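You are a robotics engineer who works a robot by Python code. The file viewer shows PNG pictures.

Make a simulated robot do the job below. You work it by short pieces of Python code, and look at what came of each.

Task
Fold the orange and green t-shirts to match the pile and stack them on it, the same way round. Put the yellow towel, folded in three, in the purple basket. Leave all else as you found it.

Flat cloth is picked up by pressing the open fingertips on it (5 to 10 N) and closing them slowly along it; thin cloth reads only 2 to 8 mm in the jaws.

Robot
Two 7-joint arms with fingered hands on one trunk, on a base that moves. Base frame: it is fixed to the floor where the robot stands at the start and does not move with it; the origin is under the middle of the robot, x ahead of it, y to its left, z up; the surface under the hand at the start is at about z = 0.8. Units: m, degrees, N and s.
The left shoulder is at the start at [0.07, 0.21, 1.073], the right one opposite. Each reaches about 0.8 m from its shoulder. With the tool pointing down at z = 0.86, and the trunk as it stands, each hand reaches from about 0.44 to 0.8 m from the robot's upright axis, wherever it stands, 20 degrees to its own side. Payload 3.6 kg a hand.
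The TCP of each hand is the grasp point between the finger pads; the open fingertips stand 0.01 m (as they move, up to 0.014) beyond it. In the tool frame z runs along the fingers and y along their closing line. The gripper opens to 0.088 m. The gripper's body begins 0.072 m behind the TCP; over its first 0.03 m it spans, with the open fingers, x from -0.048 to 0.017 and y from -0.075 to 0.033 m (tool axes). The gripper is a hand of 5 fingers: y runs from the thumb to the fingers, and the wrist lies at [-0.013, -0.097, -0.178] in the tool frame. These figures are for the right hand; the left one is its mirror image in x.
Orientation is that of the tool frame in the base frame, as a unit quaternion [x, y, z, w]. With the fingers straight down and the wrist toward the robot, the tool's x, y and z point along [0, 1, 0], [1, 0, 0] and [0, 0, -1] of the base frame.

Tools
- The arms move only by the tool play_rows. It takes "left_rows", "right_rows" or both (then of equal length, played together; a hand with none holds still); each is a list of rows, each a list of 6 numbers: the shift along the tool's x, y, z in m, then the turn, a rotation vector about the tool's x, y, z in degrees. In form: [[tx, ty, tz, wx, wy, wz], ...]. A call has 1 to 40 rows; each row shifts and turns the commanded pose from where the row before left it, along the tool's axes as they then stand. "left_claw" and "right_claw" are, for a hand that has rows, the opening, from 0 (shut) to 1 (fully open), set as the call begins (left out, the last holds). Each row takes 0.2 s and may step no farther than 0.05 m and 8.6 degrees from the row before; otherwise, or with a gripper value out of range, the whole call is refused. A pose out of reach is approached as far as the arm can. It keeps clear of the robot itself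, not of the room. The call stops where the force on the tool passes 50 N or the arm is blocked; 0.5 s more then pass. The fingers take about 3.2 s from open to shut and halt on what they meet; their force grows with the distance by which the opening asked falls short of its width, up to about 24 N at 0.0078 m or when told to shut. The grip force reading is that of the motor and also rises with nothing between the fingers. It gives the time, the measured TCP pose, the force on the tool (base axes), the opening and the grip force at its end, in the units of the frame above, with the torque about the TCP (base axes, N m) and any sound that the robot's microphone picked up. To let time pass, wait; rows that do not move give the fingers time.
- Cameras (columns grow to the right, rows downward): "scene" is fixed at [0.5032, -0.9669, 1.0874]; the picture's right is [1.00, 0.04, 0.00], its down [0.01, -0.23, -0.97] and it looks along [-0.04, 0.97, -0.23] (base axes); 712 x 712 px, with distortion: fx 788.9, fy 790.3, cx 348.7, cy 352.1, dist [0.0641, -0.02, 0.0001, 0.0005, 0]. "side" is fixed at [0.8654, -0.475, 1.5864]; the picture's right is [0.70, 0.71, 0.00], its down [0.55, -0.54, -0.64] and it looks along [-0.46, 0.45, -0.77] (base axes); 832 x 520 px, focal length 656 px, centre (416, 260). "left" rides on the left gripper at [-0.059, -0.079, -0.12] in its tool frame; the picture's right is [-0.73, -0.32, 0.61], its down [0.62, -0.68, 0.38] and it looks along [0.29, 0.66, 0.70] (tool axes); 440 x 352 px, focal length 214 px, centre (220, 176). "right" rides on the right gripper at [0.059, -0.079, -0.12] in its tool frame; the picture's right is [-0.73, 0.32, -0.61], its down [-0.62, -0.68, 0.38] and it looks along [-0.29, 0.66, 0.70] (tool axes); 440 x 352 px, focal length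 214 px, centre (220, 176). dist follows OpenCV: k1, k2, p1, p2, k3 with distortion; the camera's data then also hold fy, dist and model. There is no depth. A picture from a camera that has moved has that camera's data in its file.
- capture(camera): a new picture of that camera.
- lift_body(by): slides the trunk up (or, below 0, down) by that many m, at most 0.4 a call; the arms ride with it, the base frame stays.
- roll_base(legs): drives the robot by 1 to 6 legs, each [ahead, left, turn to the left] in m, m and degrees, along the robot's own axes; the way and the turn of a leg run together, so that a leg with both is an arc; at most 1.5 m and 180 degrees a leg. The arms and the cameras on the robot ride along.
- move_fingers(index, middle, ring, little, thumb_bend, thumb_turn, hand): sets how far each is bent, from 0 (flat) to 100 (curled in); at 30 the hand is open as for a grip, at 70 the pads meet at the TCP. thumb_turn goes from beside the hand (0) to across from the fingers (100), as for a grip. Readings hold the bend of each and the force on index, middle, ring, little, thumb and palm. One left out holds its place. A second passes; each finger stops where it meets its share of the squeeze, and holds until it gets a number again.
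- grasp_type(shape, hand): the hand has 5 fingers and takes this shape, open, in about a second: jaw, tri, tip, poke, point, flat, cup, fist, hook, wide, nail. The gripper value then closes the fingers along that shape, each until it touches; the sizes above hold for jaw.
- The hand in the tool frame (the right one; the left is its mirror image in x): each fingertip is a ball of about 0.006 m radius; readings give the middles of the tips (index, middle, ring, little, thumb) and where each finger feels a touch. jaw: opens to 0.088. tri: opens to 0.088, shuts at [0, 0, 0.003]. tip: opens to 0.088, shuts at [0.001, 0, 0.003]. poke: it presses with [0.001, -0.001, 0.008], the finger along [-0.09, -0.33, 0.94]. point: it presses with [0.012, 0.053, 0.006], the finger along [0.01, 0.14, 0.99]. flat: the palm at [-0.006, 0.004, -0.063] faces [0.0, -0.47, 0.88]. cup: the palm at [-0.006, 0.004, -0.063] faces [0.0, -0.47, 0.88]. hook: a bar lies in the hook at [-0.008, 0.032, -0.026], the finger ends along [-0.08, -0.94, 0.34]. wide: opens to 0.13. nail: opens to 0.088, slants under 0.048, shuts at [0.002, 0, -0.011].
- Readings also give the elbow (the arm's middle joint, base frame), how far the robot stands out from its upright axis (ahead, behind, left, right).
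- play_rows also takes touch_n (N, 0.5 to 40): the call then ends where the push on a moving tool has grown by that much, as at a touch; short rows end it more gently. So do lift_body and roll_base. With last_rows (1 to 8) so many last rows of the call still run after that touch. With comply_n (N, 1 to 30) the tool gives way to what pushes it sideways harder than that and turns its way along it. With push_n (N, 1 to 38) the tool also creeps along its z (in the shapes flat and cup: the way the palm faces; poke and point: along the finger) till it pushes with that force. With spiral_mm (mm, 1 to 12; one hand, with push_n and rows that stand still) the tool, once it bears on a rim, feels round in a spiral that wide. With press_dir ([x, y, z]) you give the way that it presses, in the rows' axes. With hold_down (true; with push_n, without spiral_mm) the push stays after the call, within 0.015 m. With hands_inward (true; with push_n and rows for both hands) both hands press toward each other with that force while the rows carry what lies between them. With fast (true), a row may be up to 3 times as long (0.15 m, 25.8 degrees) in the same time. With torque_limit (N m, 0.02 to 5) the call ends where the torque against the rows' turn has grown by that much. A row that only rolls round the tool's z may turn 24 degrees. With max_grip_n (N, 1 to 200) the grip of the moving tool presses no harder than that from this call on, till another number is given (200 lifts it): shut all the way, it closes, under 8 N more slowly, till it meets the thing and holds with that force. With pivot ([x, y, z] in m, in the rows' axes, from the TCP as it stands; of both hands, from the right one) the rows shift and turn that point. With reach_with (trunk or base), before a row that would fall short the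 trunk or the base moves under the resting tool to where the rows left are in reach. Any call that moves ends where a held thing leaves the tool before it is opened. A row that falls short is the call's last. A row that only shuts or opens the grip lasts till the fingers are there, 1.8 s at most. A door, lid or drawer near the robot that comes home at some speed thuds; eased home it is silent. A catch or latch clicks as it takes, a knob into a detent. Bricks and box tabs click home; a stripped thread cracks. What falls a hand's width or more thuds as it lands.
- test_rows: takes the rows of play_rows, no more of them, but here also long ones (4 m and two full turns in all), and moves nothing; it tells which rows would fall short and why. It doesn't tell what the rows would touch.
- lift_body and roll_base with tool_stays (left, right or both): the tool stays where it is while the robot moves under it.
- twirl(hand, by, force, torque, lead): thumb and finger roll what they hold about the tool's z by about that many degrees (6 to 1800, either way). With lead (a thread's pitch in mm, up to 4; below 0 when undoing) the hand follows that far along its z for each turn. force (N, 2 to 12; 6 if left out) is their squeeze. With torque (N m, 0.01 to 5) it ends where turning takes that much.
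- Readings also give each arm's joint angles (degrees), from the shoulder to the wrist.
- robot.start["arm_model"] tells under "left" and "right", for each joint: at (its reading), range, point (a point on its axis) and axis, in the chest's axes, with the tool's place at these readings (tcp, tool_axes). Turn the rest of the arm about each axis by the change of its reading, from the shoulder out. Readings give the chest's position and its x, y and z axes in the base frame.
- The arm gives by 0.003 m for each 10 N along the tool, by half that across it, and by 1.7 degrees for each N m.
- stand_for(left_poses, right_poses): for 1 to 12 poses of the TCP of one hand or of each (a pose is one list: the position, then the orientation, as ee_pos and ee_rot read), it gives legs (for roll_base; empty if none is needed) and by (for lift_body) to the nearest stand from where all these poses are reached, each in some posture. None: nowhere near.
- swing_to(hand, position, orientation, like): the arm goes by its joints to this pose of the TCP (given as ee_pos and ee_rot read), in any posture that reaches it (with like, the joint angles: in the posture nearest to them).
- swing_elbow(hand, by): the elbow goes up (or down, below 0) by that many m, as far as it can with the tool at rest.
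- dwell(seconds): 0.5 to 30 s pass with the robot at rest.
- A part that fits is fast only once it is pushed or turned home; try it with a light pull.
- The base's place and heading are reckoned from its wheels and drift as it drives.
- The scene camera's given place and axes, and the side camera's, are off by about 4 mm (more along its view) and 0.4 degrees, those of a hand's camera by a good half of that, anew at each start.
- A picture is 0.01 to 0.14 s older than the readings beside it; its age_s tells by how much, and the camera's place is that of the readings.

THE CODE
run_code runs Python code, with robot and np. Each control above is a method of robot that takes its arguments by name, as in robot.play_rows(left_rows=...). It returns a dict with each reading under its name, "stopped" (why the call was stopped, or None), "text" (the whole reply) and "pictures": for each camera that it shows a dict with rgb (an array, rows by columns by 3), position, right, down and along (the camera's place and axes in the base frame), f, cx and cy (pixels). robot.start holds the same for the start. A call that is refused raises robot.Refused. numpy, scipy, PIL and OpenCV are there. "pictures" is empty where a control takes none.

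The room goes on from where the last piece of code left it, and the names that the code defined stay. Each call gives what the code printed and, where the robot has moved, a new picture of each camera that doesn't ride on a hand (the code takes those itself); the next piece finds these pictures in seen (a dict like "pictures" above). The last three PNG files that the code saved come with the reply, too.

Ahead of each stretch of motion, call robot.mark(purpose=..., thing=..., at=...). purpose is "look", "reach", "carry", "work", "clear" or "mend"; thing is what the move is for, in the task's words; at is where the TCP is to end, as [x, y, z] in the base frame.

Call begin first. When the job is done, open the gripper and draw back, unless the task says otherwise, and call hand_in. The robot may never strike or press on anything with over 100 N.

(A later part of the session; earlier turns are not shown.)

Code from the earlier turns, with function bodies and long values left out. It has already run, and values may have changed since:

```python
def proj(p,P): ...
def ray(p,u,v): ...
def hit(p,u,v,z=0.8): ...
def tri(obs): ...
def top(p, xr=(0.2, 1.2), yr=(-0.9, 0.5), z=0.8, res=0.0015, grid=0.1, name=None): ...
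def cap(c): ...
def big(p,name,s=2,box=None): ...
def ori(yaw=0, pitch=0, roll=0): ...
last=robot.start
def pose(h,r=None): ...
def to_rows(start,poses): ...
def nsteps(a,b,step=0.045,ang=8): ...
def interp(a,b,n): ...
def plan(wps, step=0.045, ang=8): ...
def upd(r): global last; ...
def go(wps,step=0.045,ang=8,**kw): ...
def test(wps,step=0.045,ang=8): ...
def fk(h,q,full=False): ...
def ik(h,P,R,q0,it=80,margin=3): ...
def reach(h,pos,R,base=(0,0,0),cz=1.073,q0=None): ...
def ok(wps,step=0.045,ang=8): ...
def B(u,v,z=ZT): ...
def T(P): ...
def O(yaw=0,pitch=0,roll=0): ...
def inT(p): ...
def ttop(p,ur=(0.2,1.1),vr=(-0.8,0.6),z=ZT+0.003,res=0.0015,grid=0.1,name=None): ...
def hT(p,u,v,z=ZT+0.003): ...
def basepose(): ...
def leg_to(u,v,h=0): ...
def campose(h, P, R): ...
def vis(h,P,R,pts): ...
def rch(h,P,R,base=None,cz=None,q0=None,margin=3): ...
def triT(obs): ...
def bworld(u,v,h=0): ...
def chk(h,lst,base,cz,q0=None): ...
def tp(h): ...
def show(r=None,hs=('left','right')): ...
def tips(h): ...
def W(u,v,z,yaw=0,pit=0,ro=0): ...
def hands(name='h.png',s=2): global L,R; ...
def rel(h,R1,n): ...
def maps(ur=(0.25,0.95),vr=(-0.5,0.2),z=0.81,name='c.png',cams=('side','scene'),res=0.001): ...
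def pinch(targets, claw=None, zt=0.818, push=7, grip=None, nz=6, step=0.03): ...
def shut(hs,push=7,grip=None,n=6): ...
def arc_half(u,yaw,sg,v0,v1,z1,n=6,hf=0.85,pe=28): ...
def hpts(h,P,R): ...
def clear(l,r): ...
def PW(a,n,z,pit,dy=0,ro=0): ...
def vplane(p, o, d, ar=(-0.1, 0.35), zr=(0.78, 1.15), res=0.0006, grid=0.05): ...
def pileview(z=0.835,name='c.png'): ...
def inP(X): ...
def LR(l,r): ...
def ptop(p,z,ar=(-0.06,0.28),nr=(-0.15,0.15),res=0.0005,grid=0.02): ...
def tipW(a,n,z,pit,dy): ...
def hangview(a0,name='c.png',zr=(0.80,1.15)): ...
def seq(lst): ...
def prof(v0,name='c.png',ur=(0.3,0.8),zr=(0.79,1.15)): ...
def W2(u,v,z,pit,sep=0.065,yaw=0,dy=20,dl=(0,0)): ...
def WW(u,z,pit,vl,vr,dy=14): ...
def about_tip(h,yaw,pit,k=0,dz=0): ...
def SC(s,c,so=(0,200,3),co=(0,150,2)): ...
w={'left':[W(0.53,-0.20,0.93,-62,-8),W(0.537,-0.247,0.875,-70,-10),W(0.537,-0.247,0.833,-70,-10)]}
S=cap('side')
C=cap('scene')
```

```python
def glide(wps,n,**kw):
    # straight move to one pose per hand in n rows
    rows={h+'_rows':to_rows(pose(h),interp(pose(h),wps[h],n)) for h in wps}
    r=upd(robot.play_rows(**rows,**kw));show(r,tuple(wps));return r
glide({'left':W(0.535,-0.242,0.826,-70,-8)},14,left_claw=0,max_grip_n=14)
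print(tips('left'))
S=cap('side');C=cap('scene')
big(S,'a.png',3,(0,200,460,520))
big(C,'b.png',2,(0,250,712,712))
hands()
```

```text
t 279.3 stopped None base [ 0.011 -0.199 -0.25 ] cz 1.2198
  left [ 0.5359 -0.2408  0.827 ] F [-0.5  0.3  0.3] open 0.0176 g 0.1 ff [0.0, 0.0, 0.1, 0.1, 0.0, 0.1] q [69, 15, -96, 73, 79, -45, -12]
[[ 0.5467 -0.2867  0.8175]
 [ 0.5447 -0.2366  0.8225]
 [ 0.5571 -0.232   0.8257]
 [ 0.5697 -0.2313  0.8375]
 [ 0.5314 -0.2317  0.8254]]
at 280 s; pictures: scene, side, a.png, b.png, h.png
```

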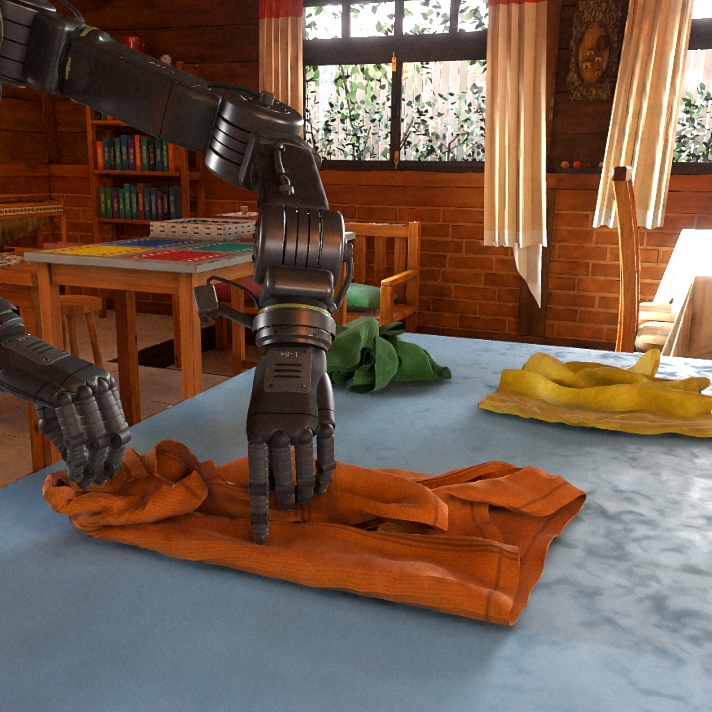

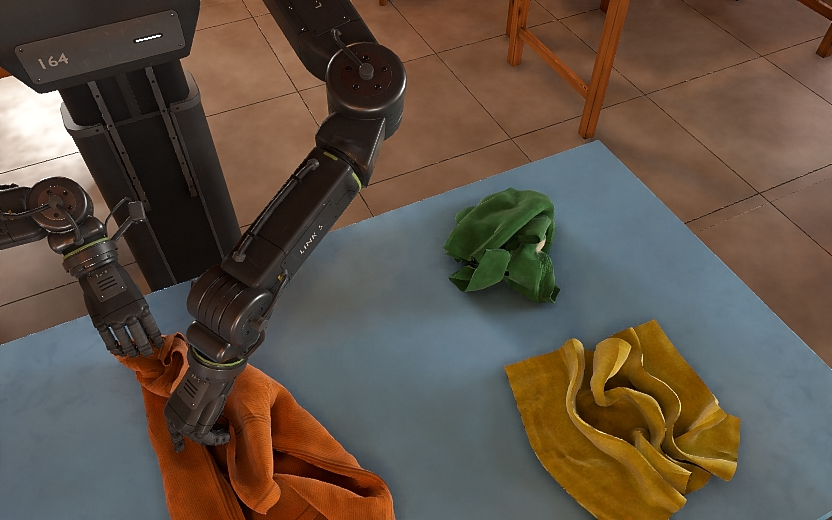

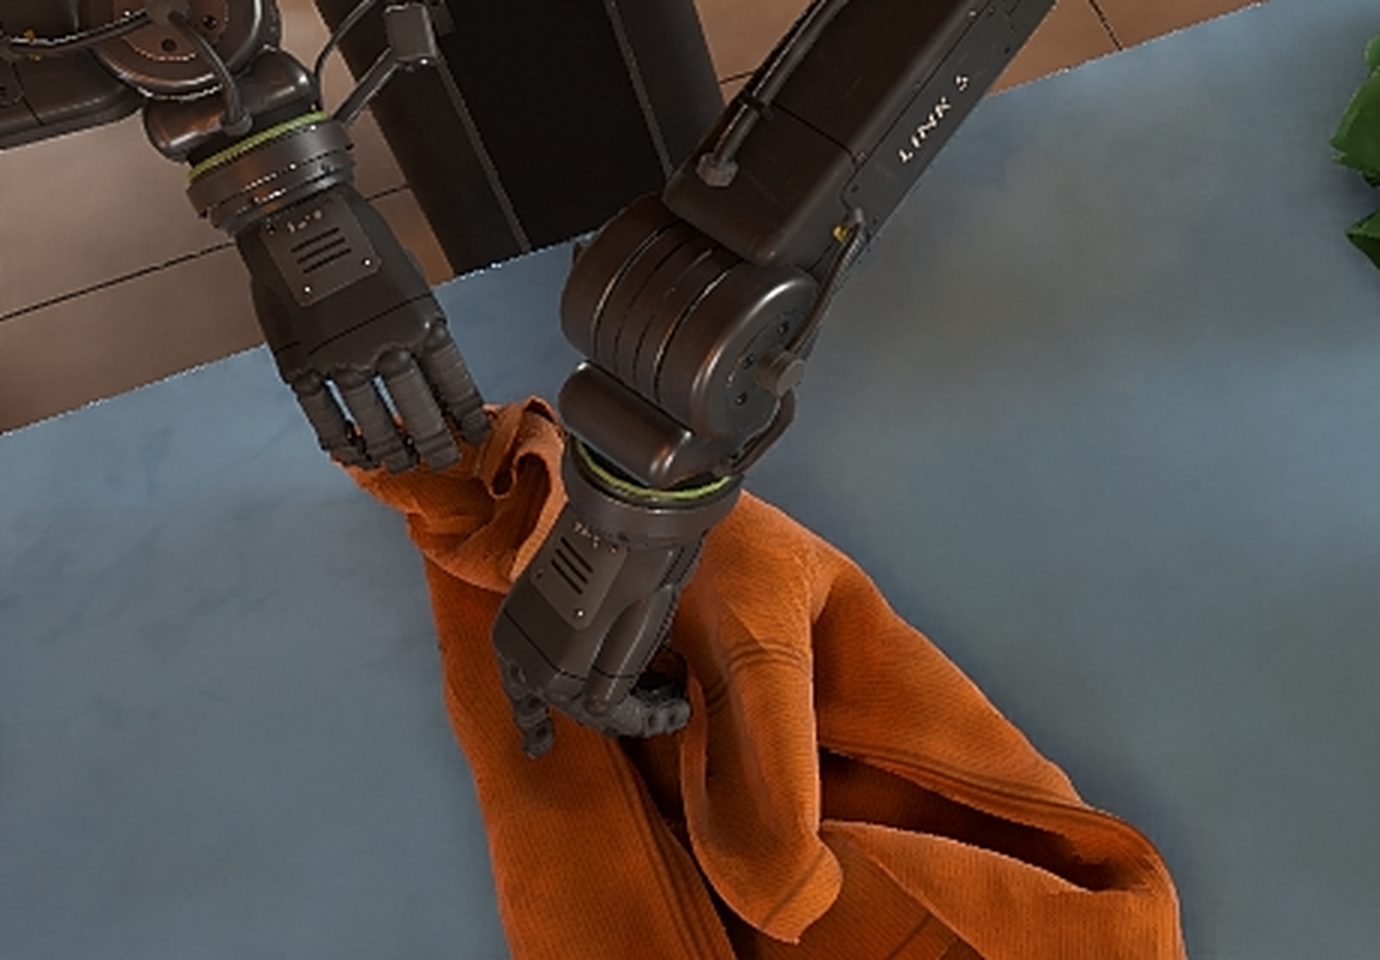

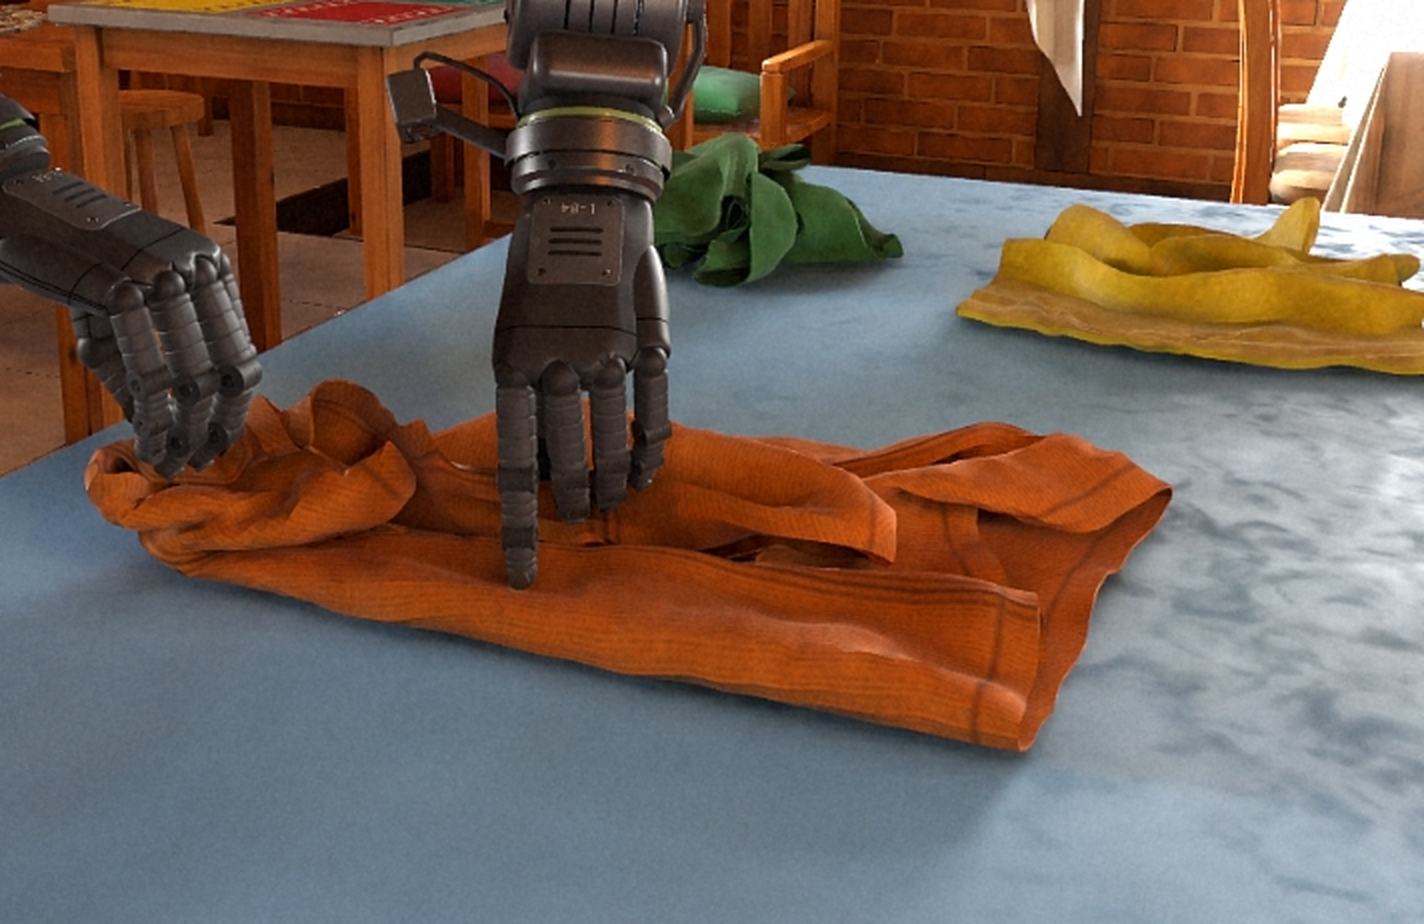

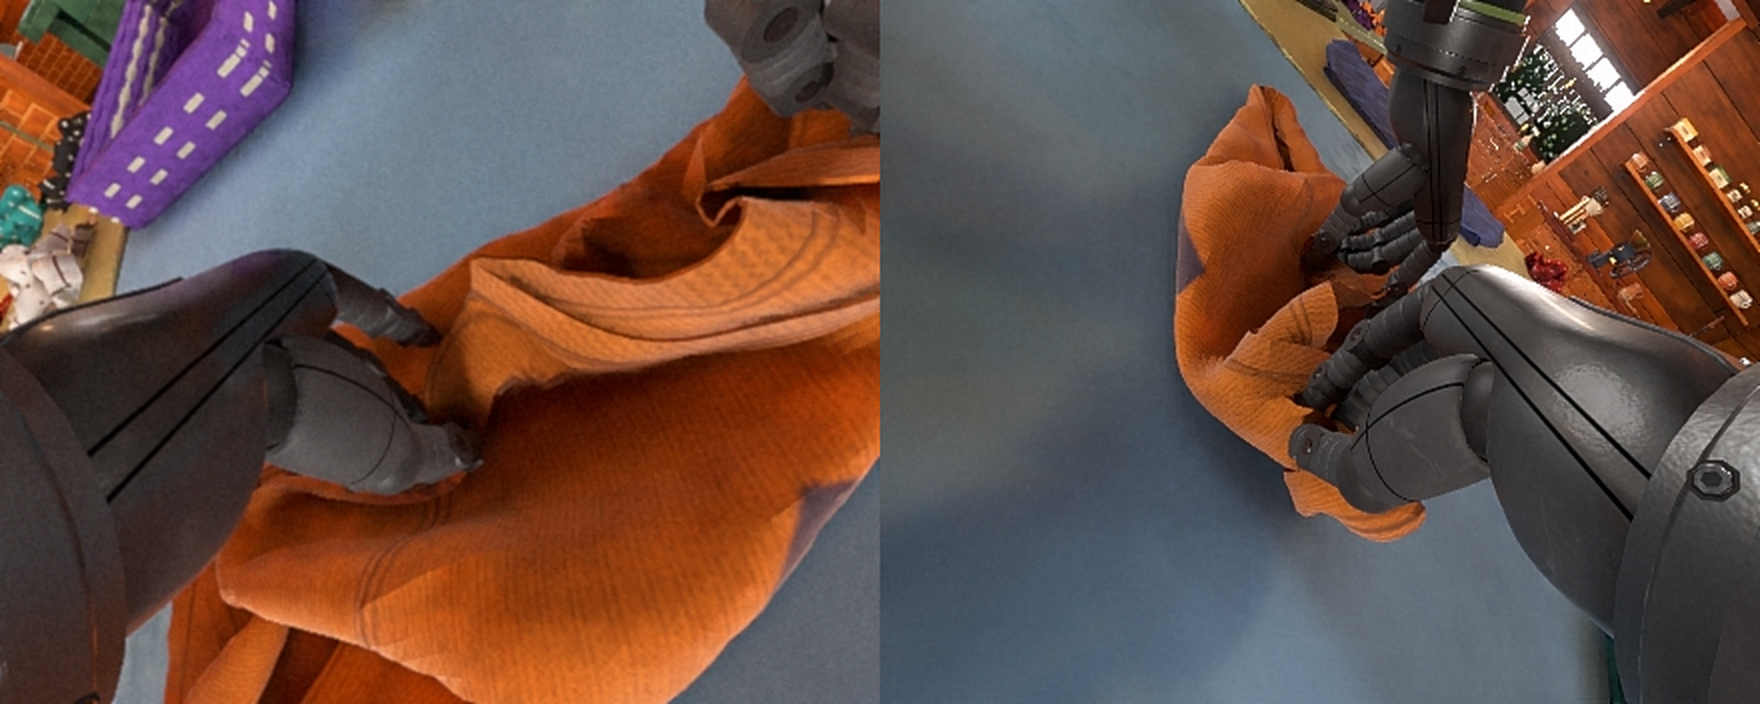

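```python
robot.mark(purpose='mend',thing='orange t-shirt, brush the left shoulder out',at=list(B(0.49,-0.10,0.82)))
w={'left':[W(0.53,-0.205,0.822,-70,-8),W(0.515,-0.15,0.821,-72,-8),W(0.49,-0.10,0.819,-72,-8)]}
if ok(w,0.015): go(w,0.015)
print(tips('left'))
S=cap('side');C=cap('scene')
big(S,'a.png',3,(0,200,460,520))
big(C,'b.png',2,(0,250,712,712))
hands()
```

```text
t 282.3 stopped None base [ 0.011 -0.199 -0.25 ] cz 1.2194
  left [ 0.4892 -0.1005  0.8198] F [-0.9 -2.4  1.9] open 0.011 g 14.2 ff [0.0, 0.0, 0.0, 0.0, 0.0, 0.1] q [68, 41, -98, 95, 79, -41, -18]
[[ 0.4949 -0.1336  0.8091]
 [ 0.496  -0.0911  0.821 ]
 [ 0.516  -0.1066  0.8175]
 [ 0.5286 -0.1049  0.8277]
 [ 0.4925 -0.1195  0.8241]]
at 282 s; pictures: scene, side, a.png, b.png, h.png
```

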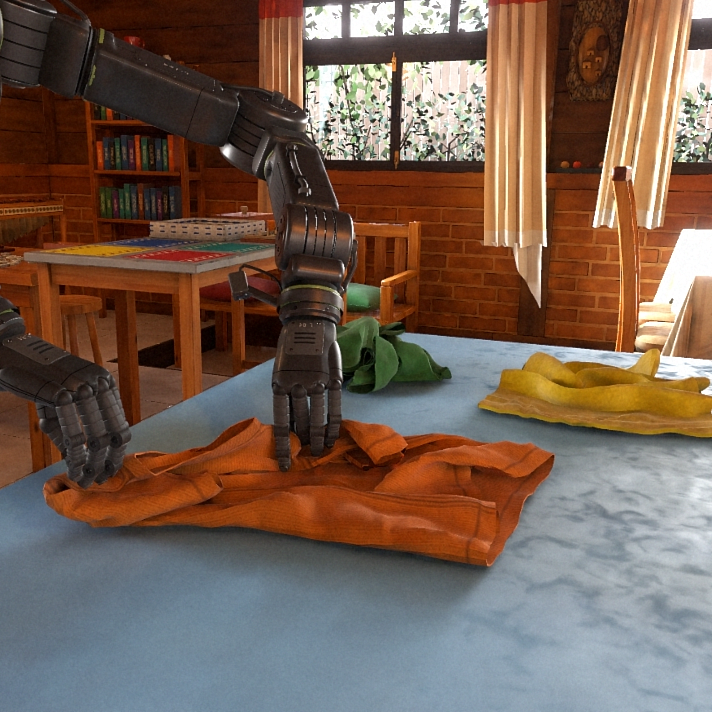

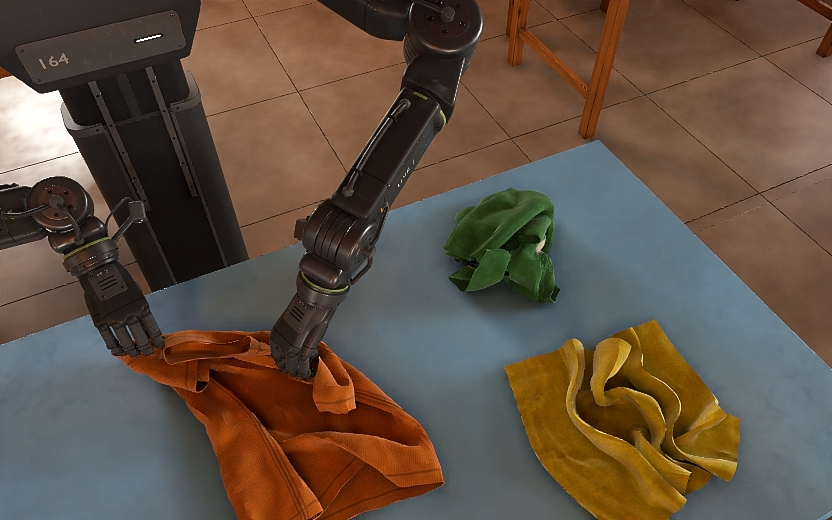

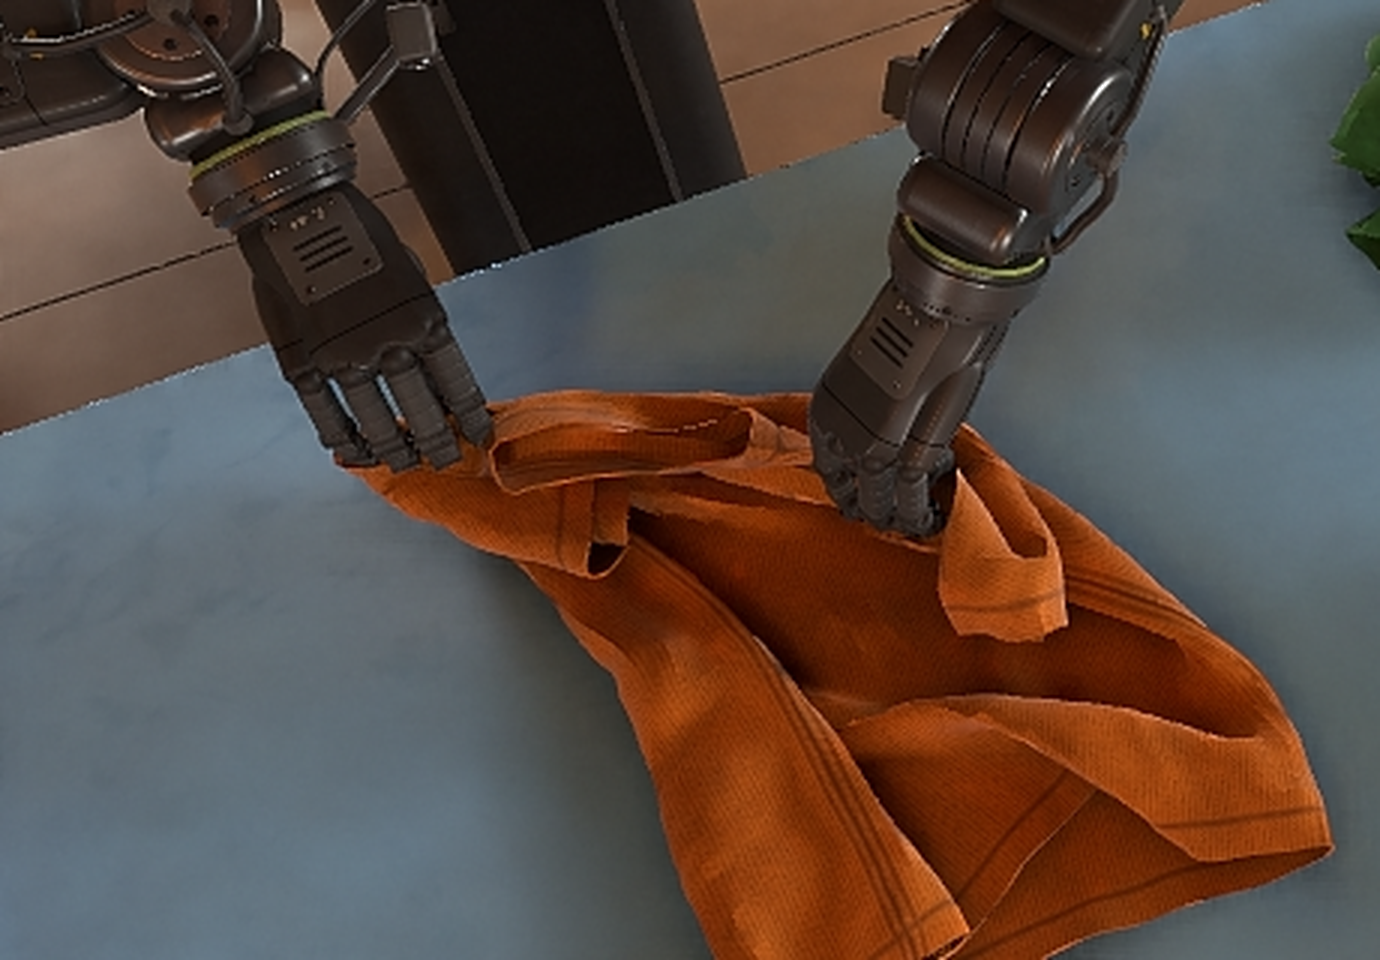

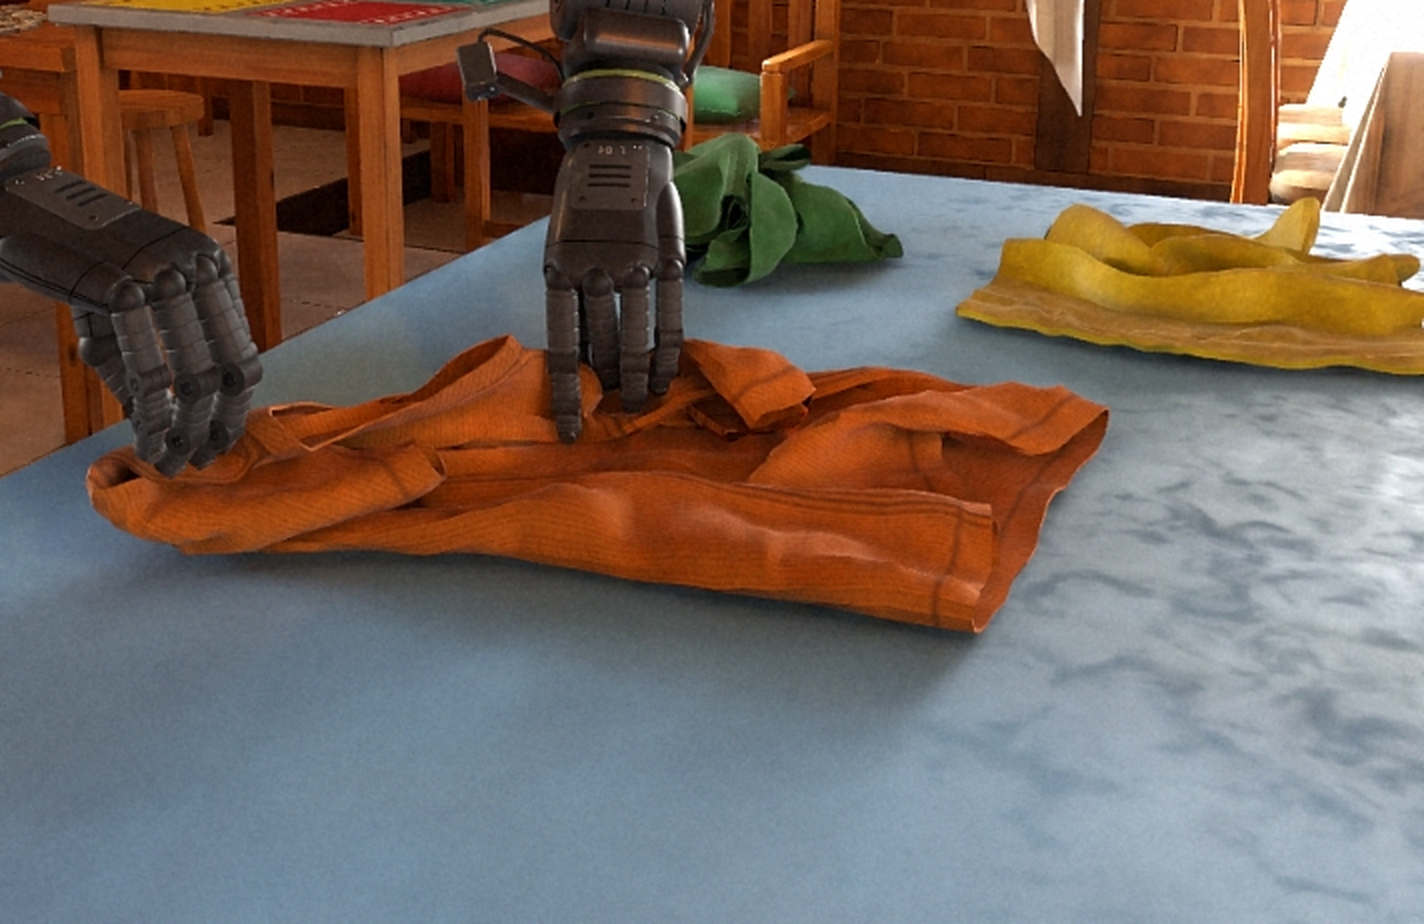

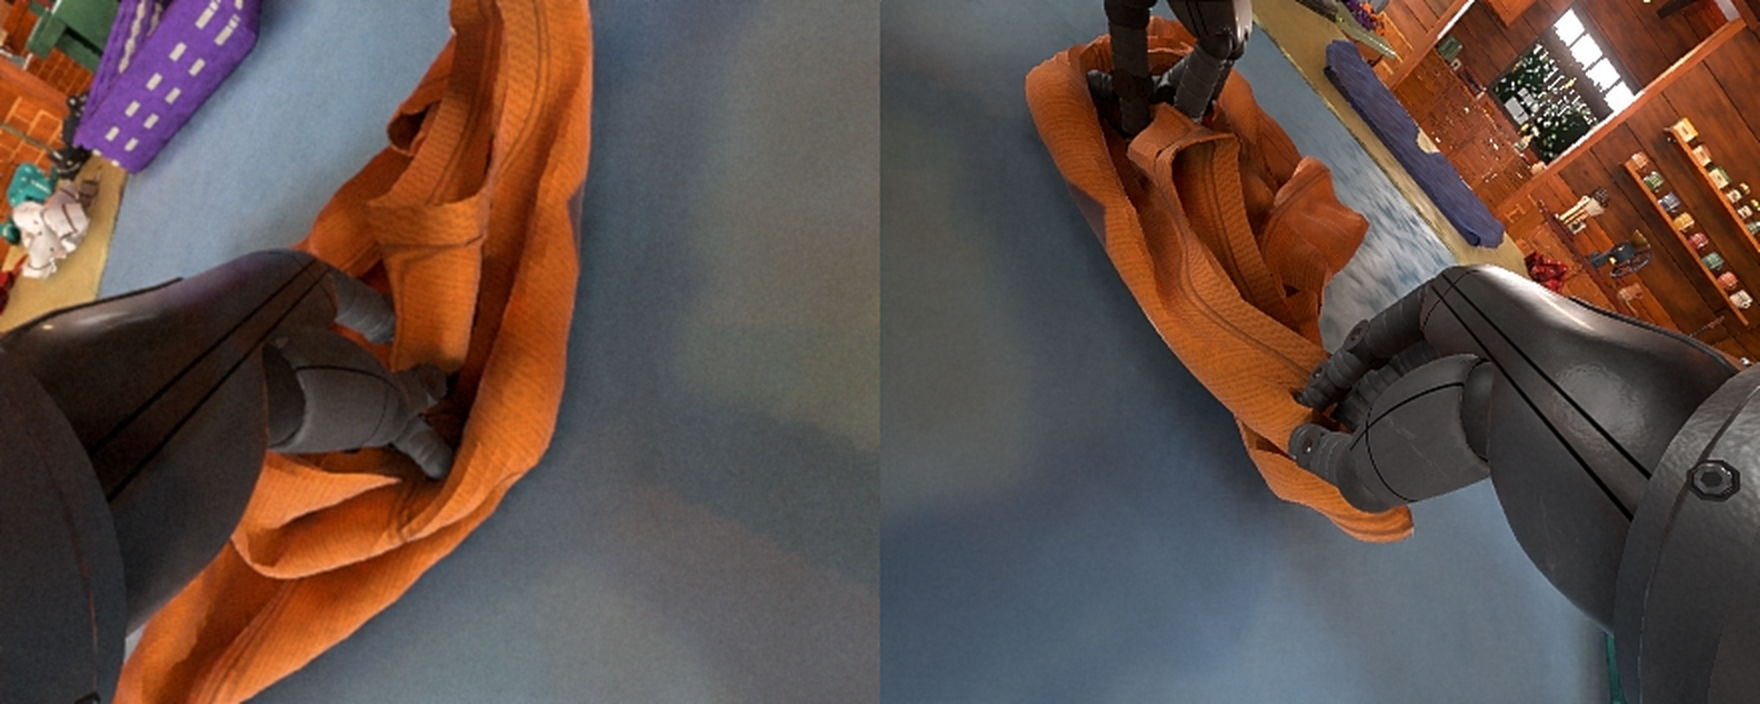

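```python
robot.mark(purpose='mend',thing='orange t-shirt, lift by both shoulders',at=list(B(0.47,-0.08,1.0)))
w={'left':[W(0.485,-0.10,0.87,-66,-4),W(0.48,-0.085,1.0,-45,12)],'right':[W(0.41,-0.283,0.88,10,12),W(0.47,-0.285,1.0,14,16)]}
print([clear(a,b) for a,b in zip(w['left'],w['right'])])
if ok(w,0.03): go(w,0.03)
print(tips('left'))
S=cap('side');C=cap('scene')
big(S,'a.png',3,(0,130,460,520))
big(C,'b.png',2,(0,150,712,712))
hands()
```

```text
[0.134, 0.151]
right hand would fall short: row 5, 6, 7 (row 5: the arm would meet the robot's body; short by 0.013 m and 1.0 degrees; another posture of the arm reaches the last pose; with reach_with the robot looks for a place from which the rows are in reach)
[[ 0.4949 -0.1336  0.8091]
 [ 0.496  -0.0911  0.821 ]
 [ 0.516  -0.1066  0.8175]
 [ 0.5286 -0.1049  0.8277]
 [ 0.4925 -0.1195  0.8241]]
at 282 s; pictures: scene, side, a.png, b.png, h.png
```

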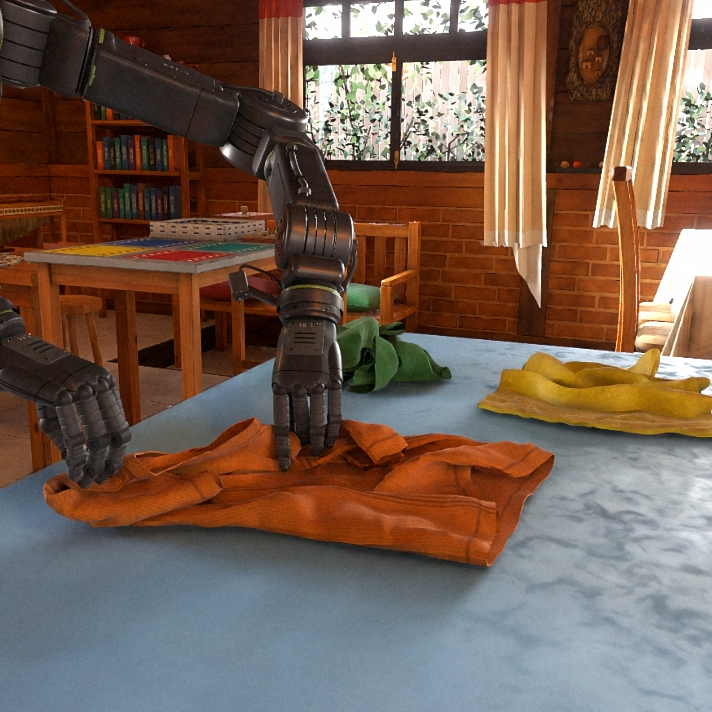

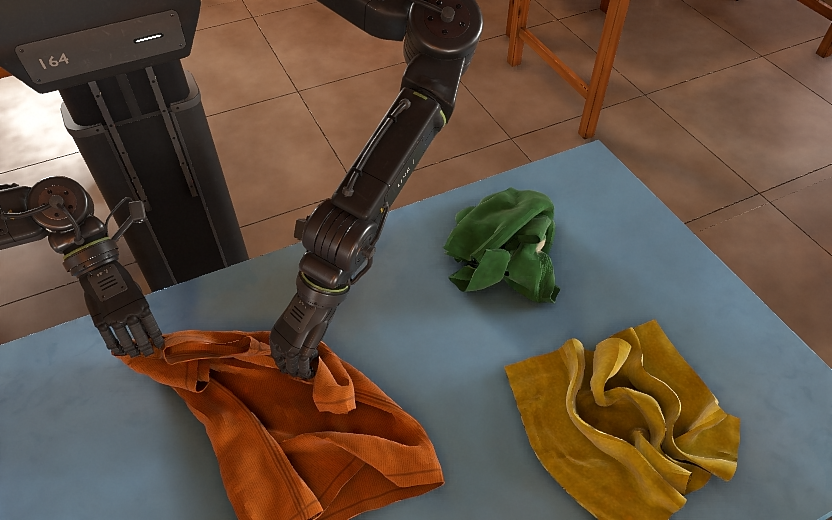

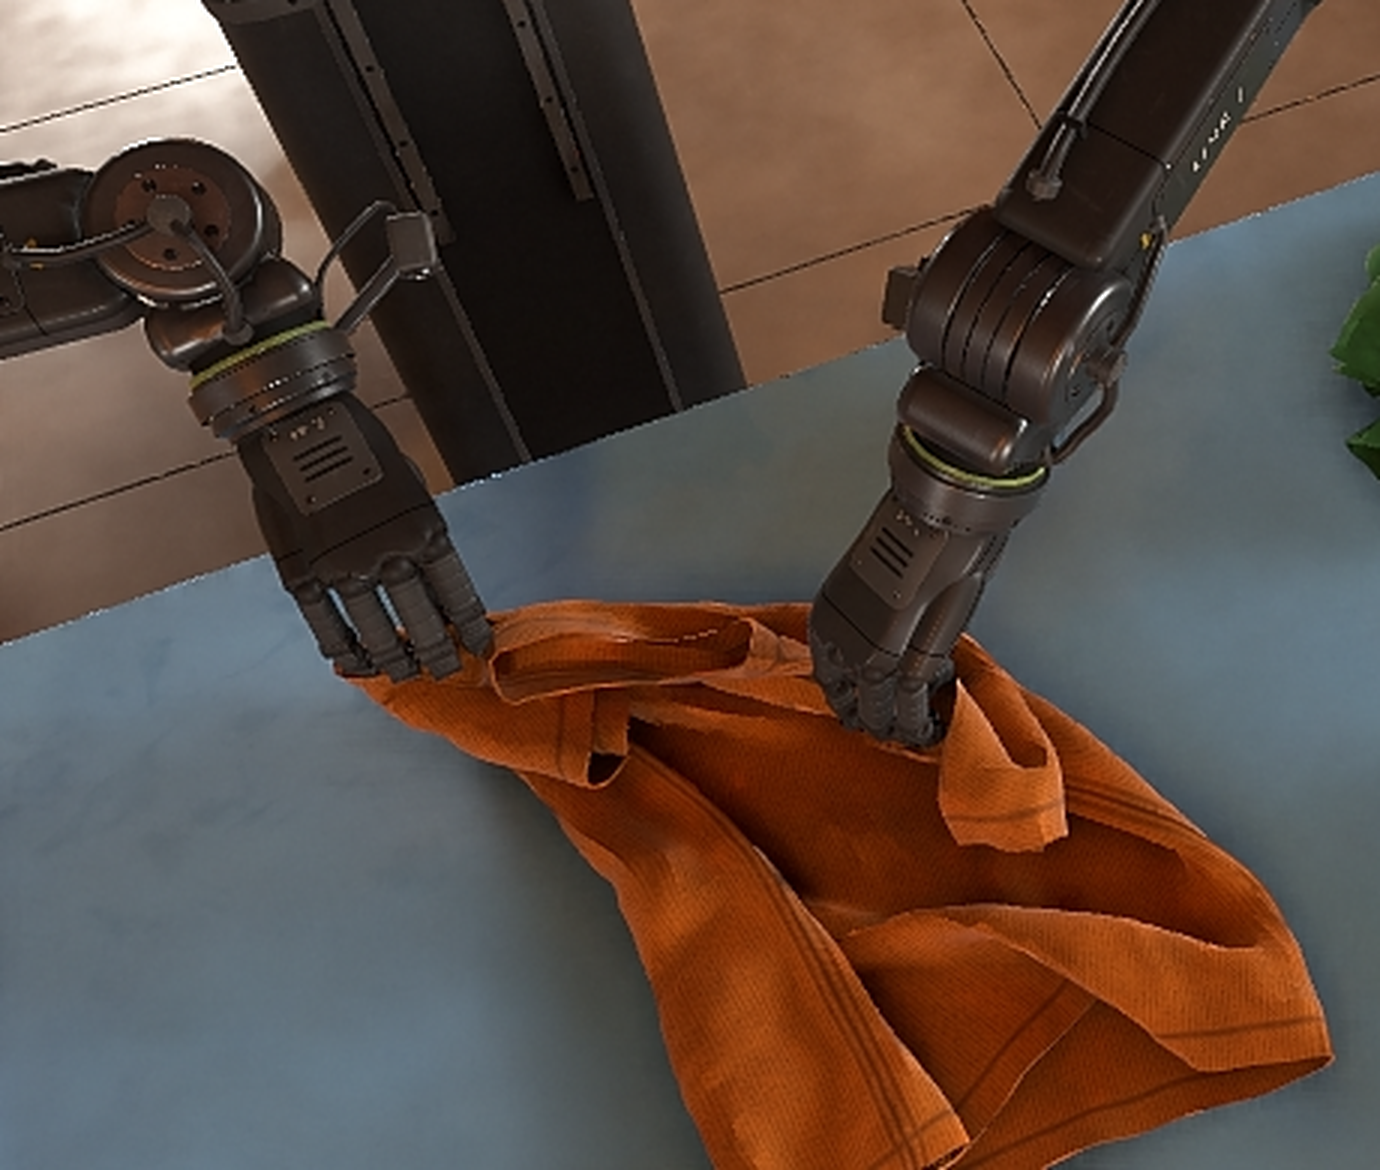

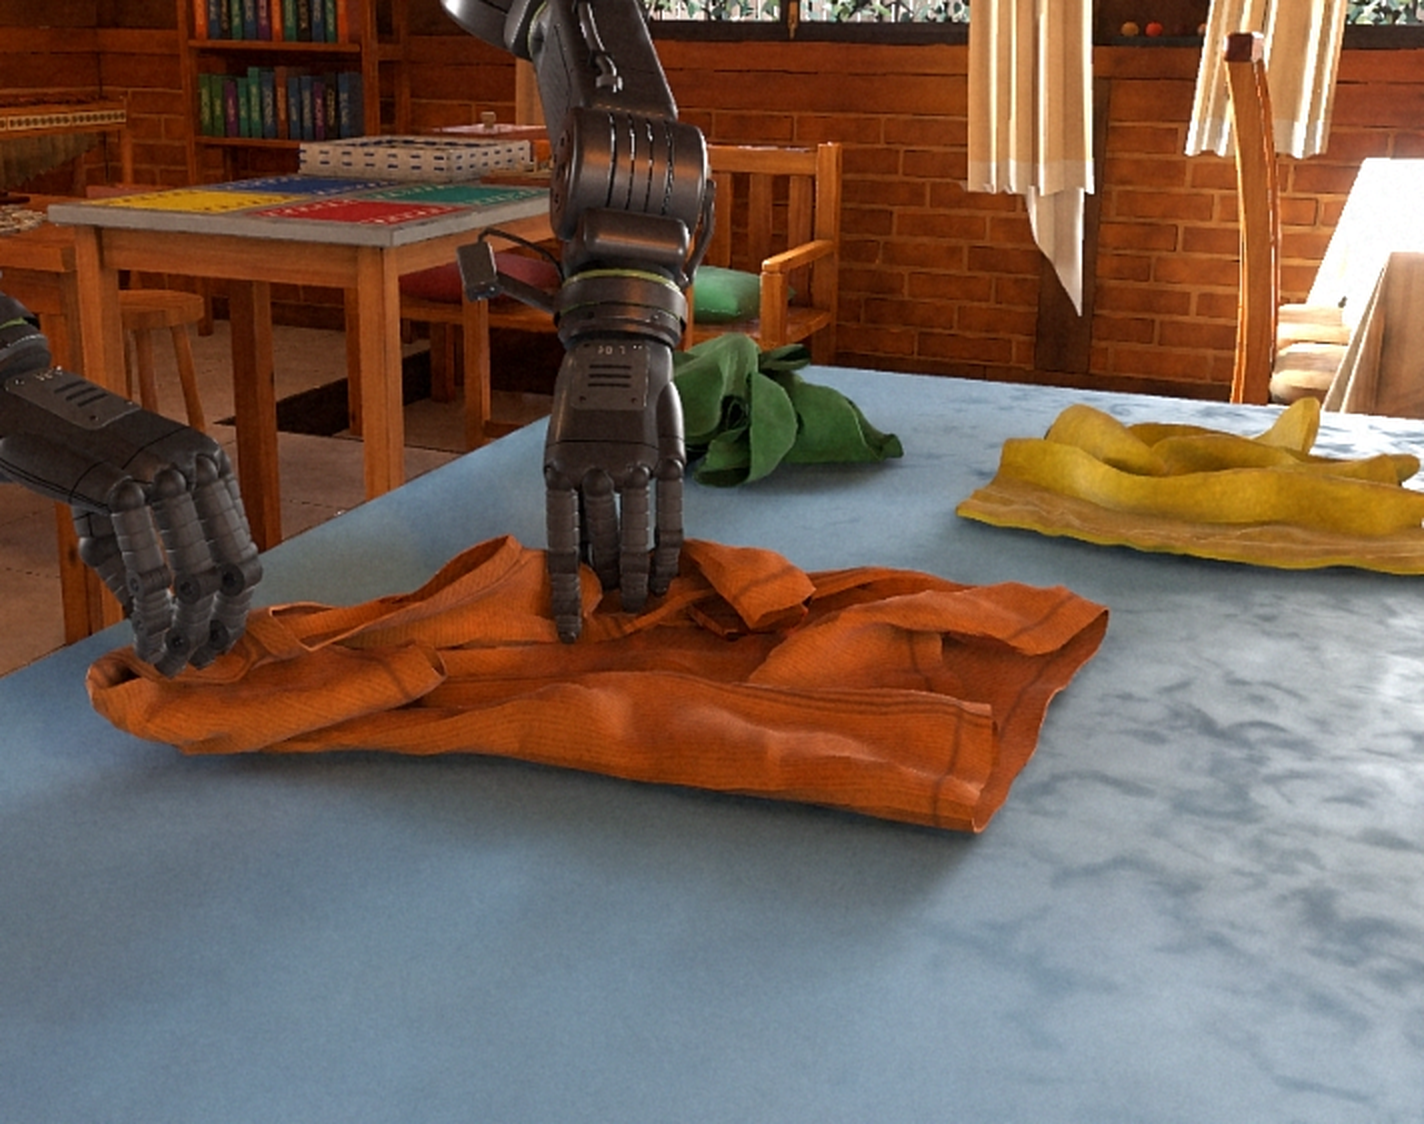

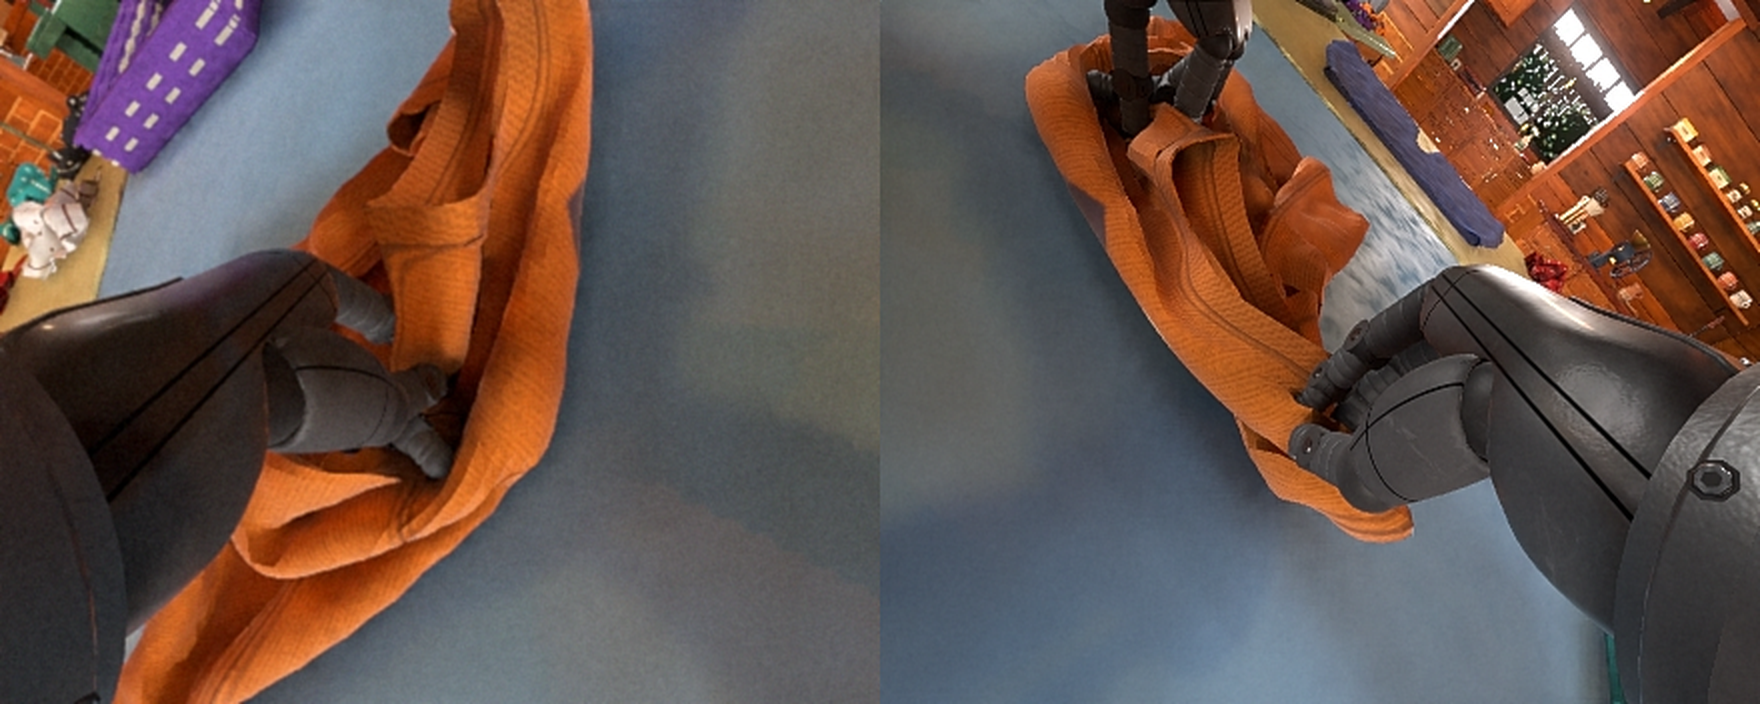

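```python
w={'left':[W(0.495,-0.10,0.865,-66,-4),W(0.54,-0.085,0.97,-45,8)],'right':[W(0.44,-0.288,0.87,14,10),W(0.53,-0.29,0.97,18,12)]}
print([clear(a,b) for a,b in zip(w['left'],w['right'])])
def look(s=(0,130,460,520),c=(0,150,712,712),hs=True):
    global S,C
    S=cap('side');C=cap('scene')
    from PIL import Image
    a=Image.fromarray(S['rgb']).crop(s);b=Image.fromarray(C['rgb']).crop(c)
    a=a.resize((a.width*2,a.height*2),Image.LANCZOS);b=b.resize((int(b.width*1.5),int(b.height*1.5)),Image.LANCZOS)
    im=Image.new('RGB',(a.width+b.width,max(a.height,b.height)));im.paste(a,(0,0));im.paste(b,(a.width,0));im.save('a.png')
    if hs: hands()
if ok(w,0.03):
    go(w,0.03)
    print(tips('left'));hands()
```

```text
[0.129, 0.151]
t 284.3 stopped None base [ 0.011 -0.199 -0.25 ] cz 1.2208
  left [ 0.5399 -0.0852  0.9692] F [-0.6 -2.2 -0.6] open 0.011 g 13.8 ff [0.0, 0.1, 0.0, 0.1, 0.0, 0.0] q [75, 53, -88, 111, 64, -41, 20]
  right [ 0.53   -0.291   0.9701] F [-0.3 -0.1 -0.7] open 0.0068 g 13.6 ff [0.0, 0.0, 0.0, 0.1, 0.1, 0.0] q [66, 47, -82, 122, 28, -65, 66]
[[ 0.5592 -0.1121  0.9678]
 [ 0.5417 -0.0737  0.9686]
 [ 0.5668 -0.0786  0.9706]
 [ 0.5753 -0.0695  0.981 ]
 [ 0.5502 -0.0994  0.9784]]
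at 285 s; pictures: scene, side, h.png
```

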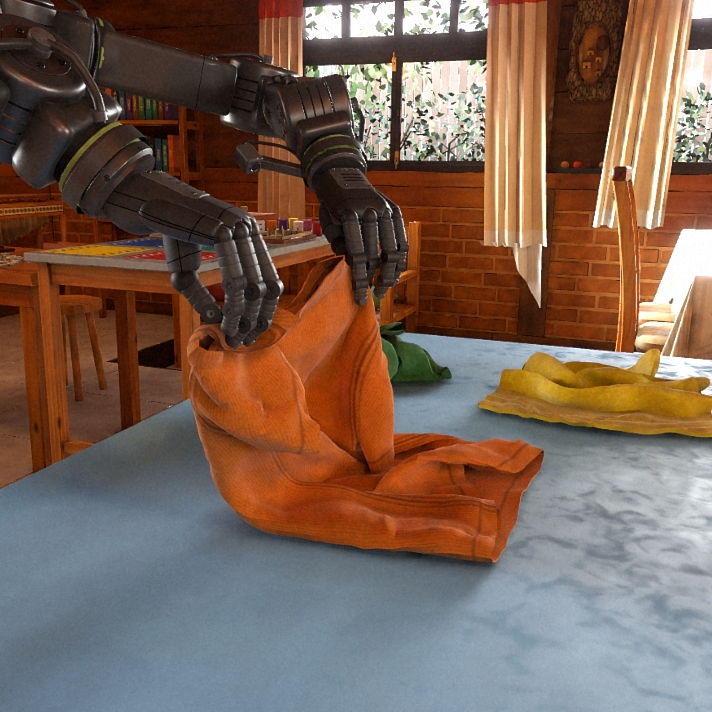

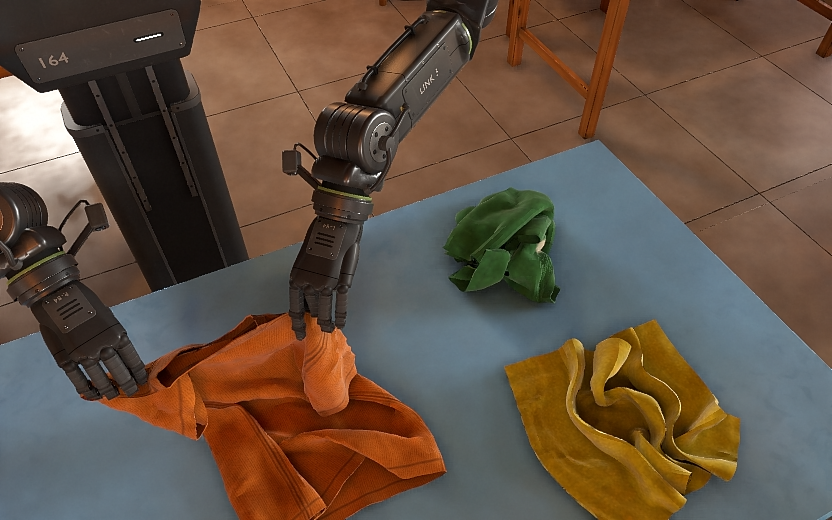

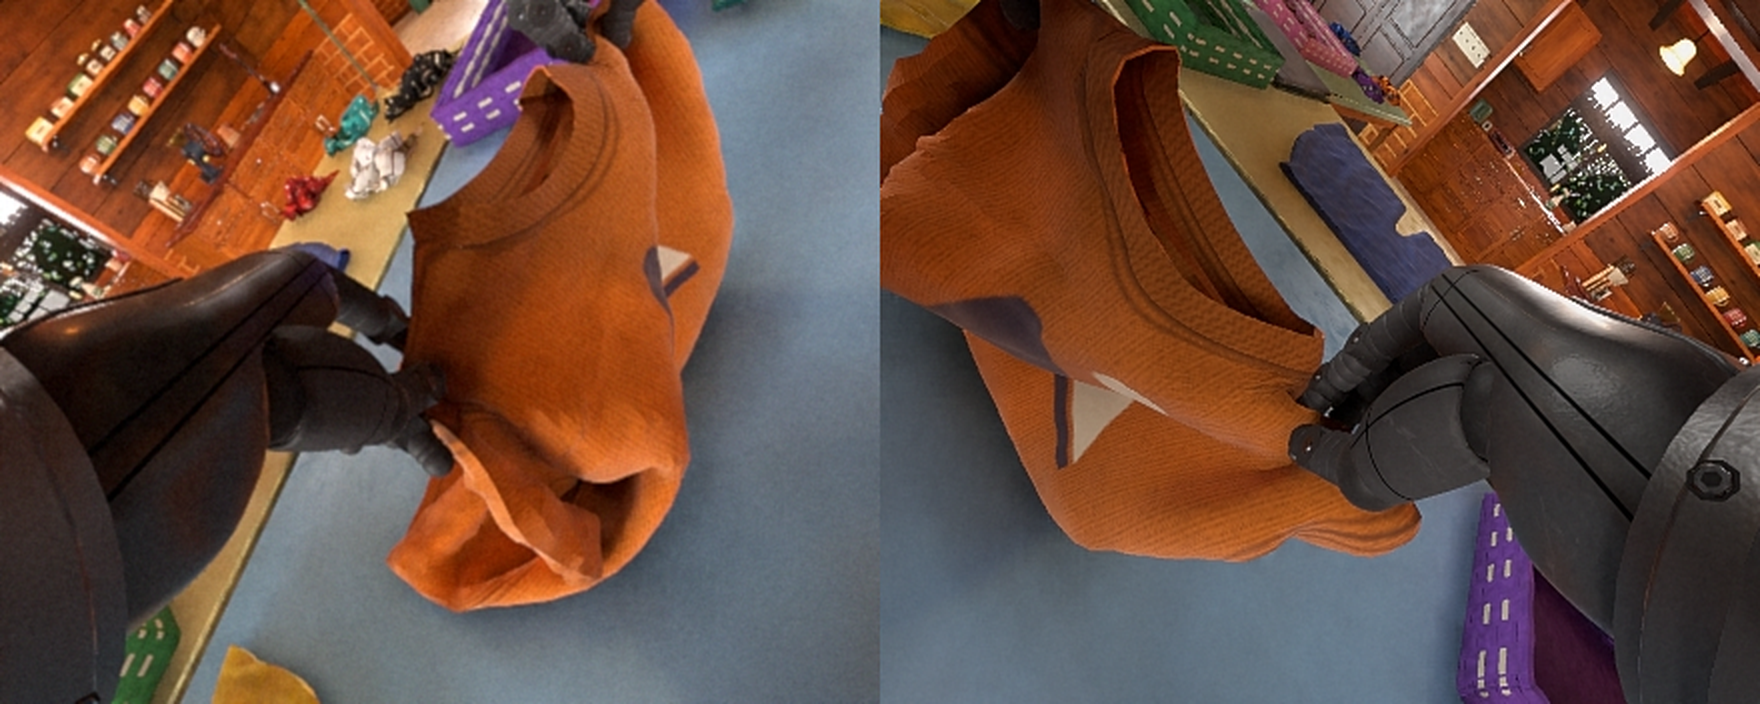

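```python
robot.mark(purpose='mend',thing='orange t-shirt, hang it free',at=list(B(0.60,-0.085,1.30)))
upd(robot.lift_body(0.2));show()
w={'left':[W(0.63,-0.10,1.31,-30,14)],'right':[W(0.63,-0.30,1.31,18,14)]}
print([clear(a,b) for a,b in zip(w['left'],w['right'])])
if ok(w,0.03):
    go(w,0.03)
print(tips('left'));hands()
```

```text
Traceback (most recent call last):
  File "code92", line 2, in <module>
    upd(robot.lift_body(0.2));show()
        ~~~~~~~~~~~~~~~^^^^^
TypeError: Robot.__getattr__.<locals>.call() takes 0 positional arguments but 1 was given
at 285 s; pictures: none, as the robot has not moved
```

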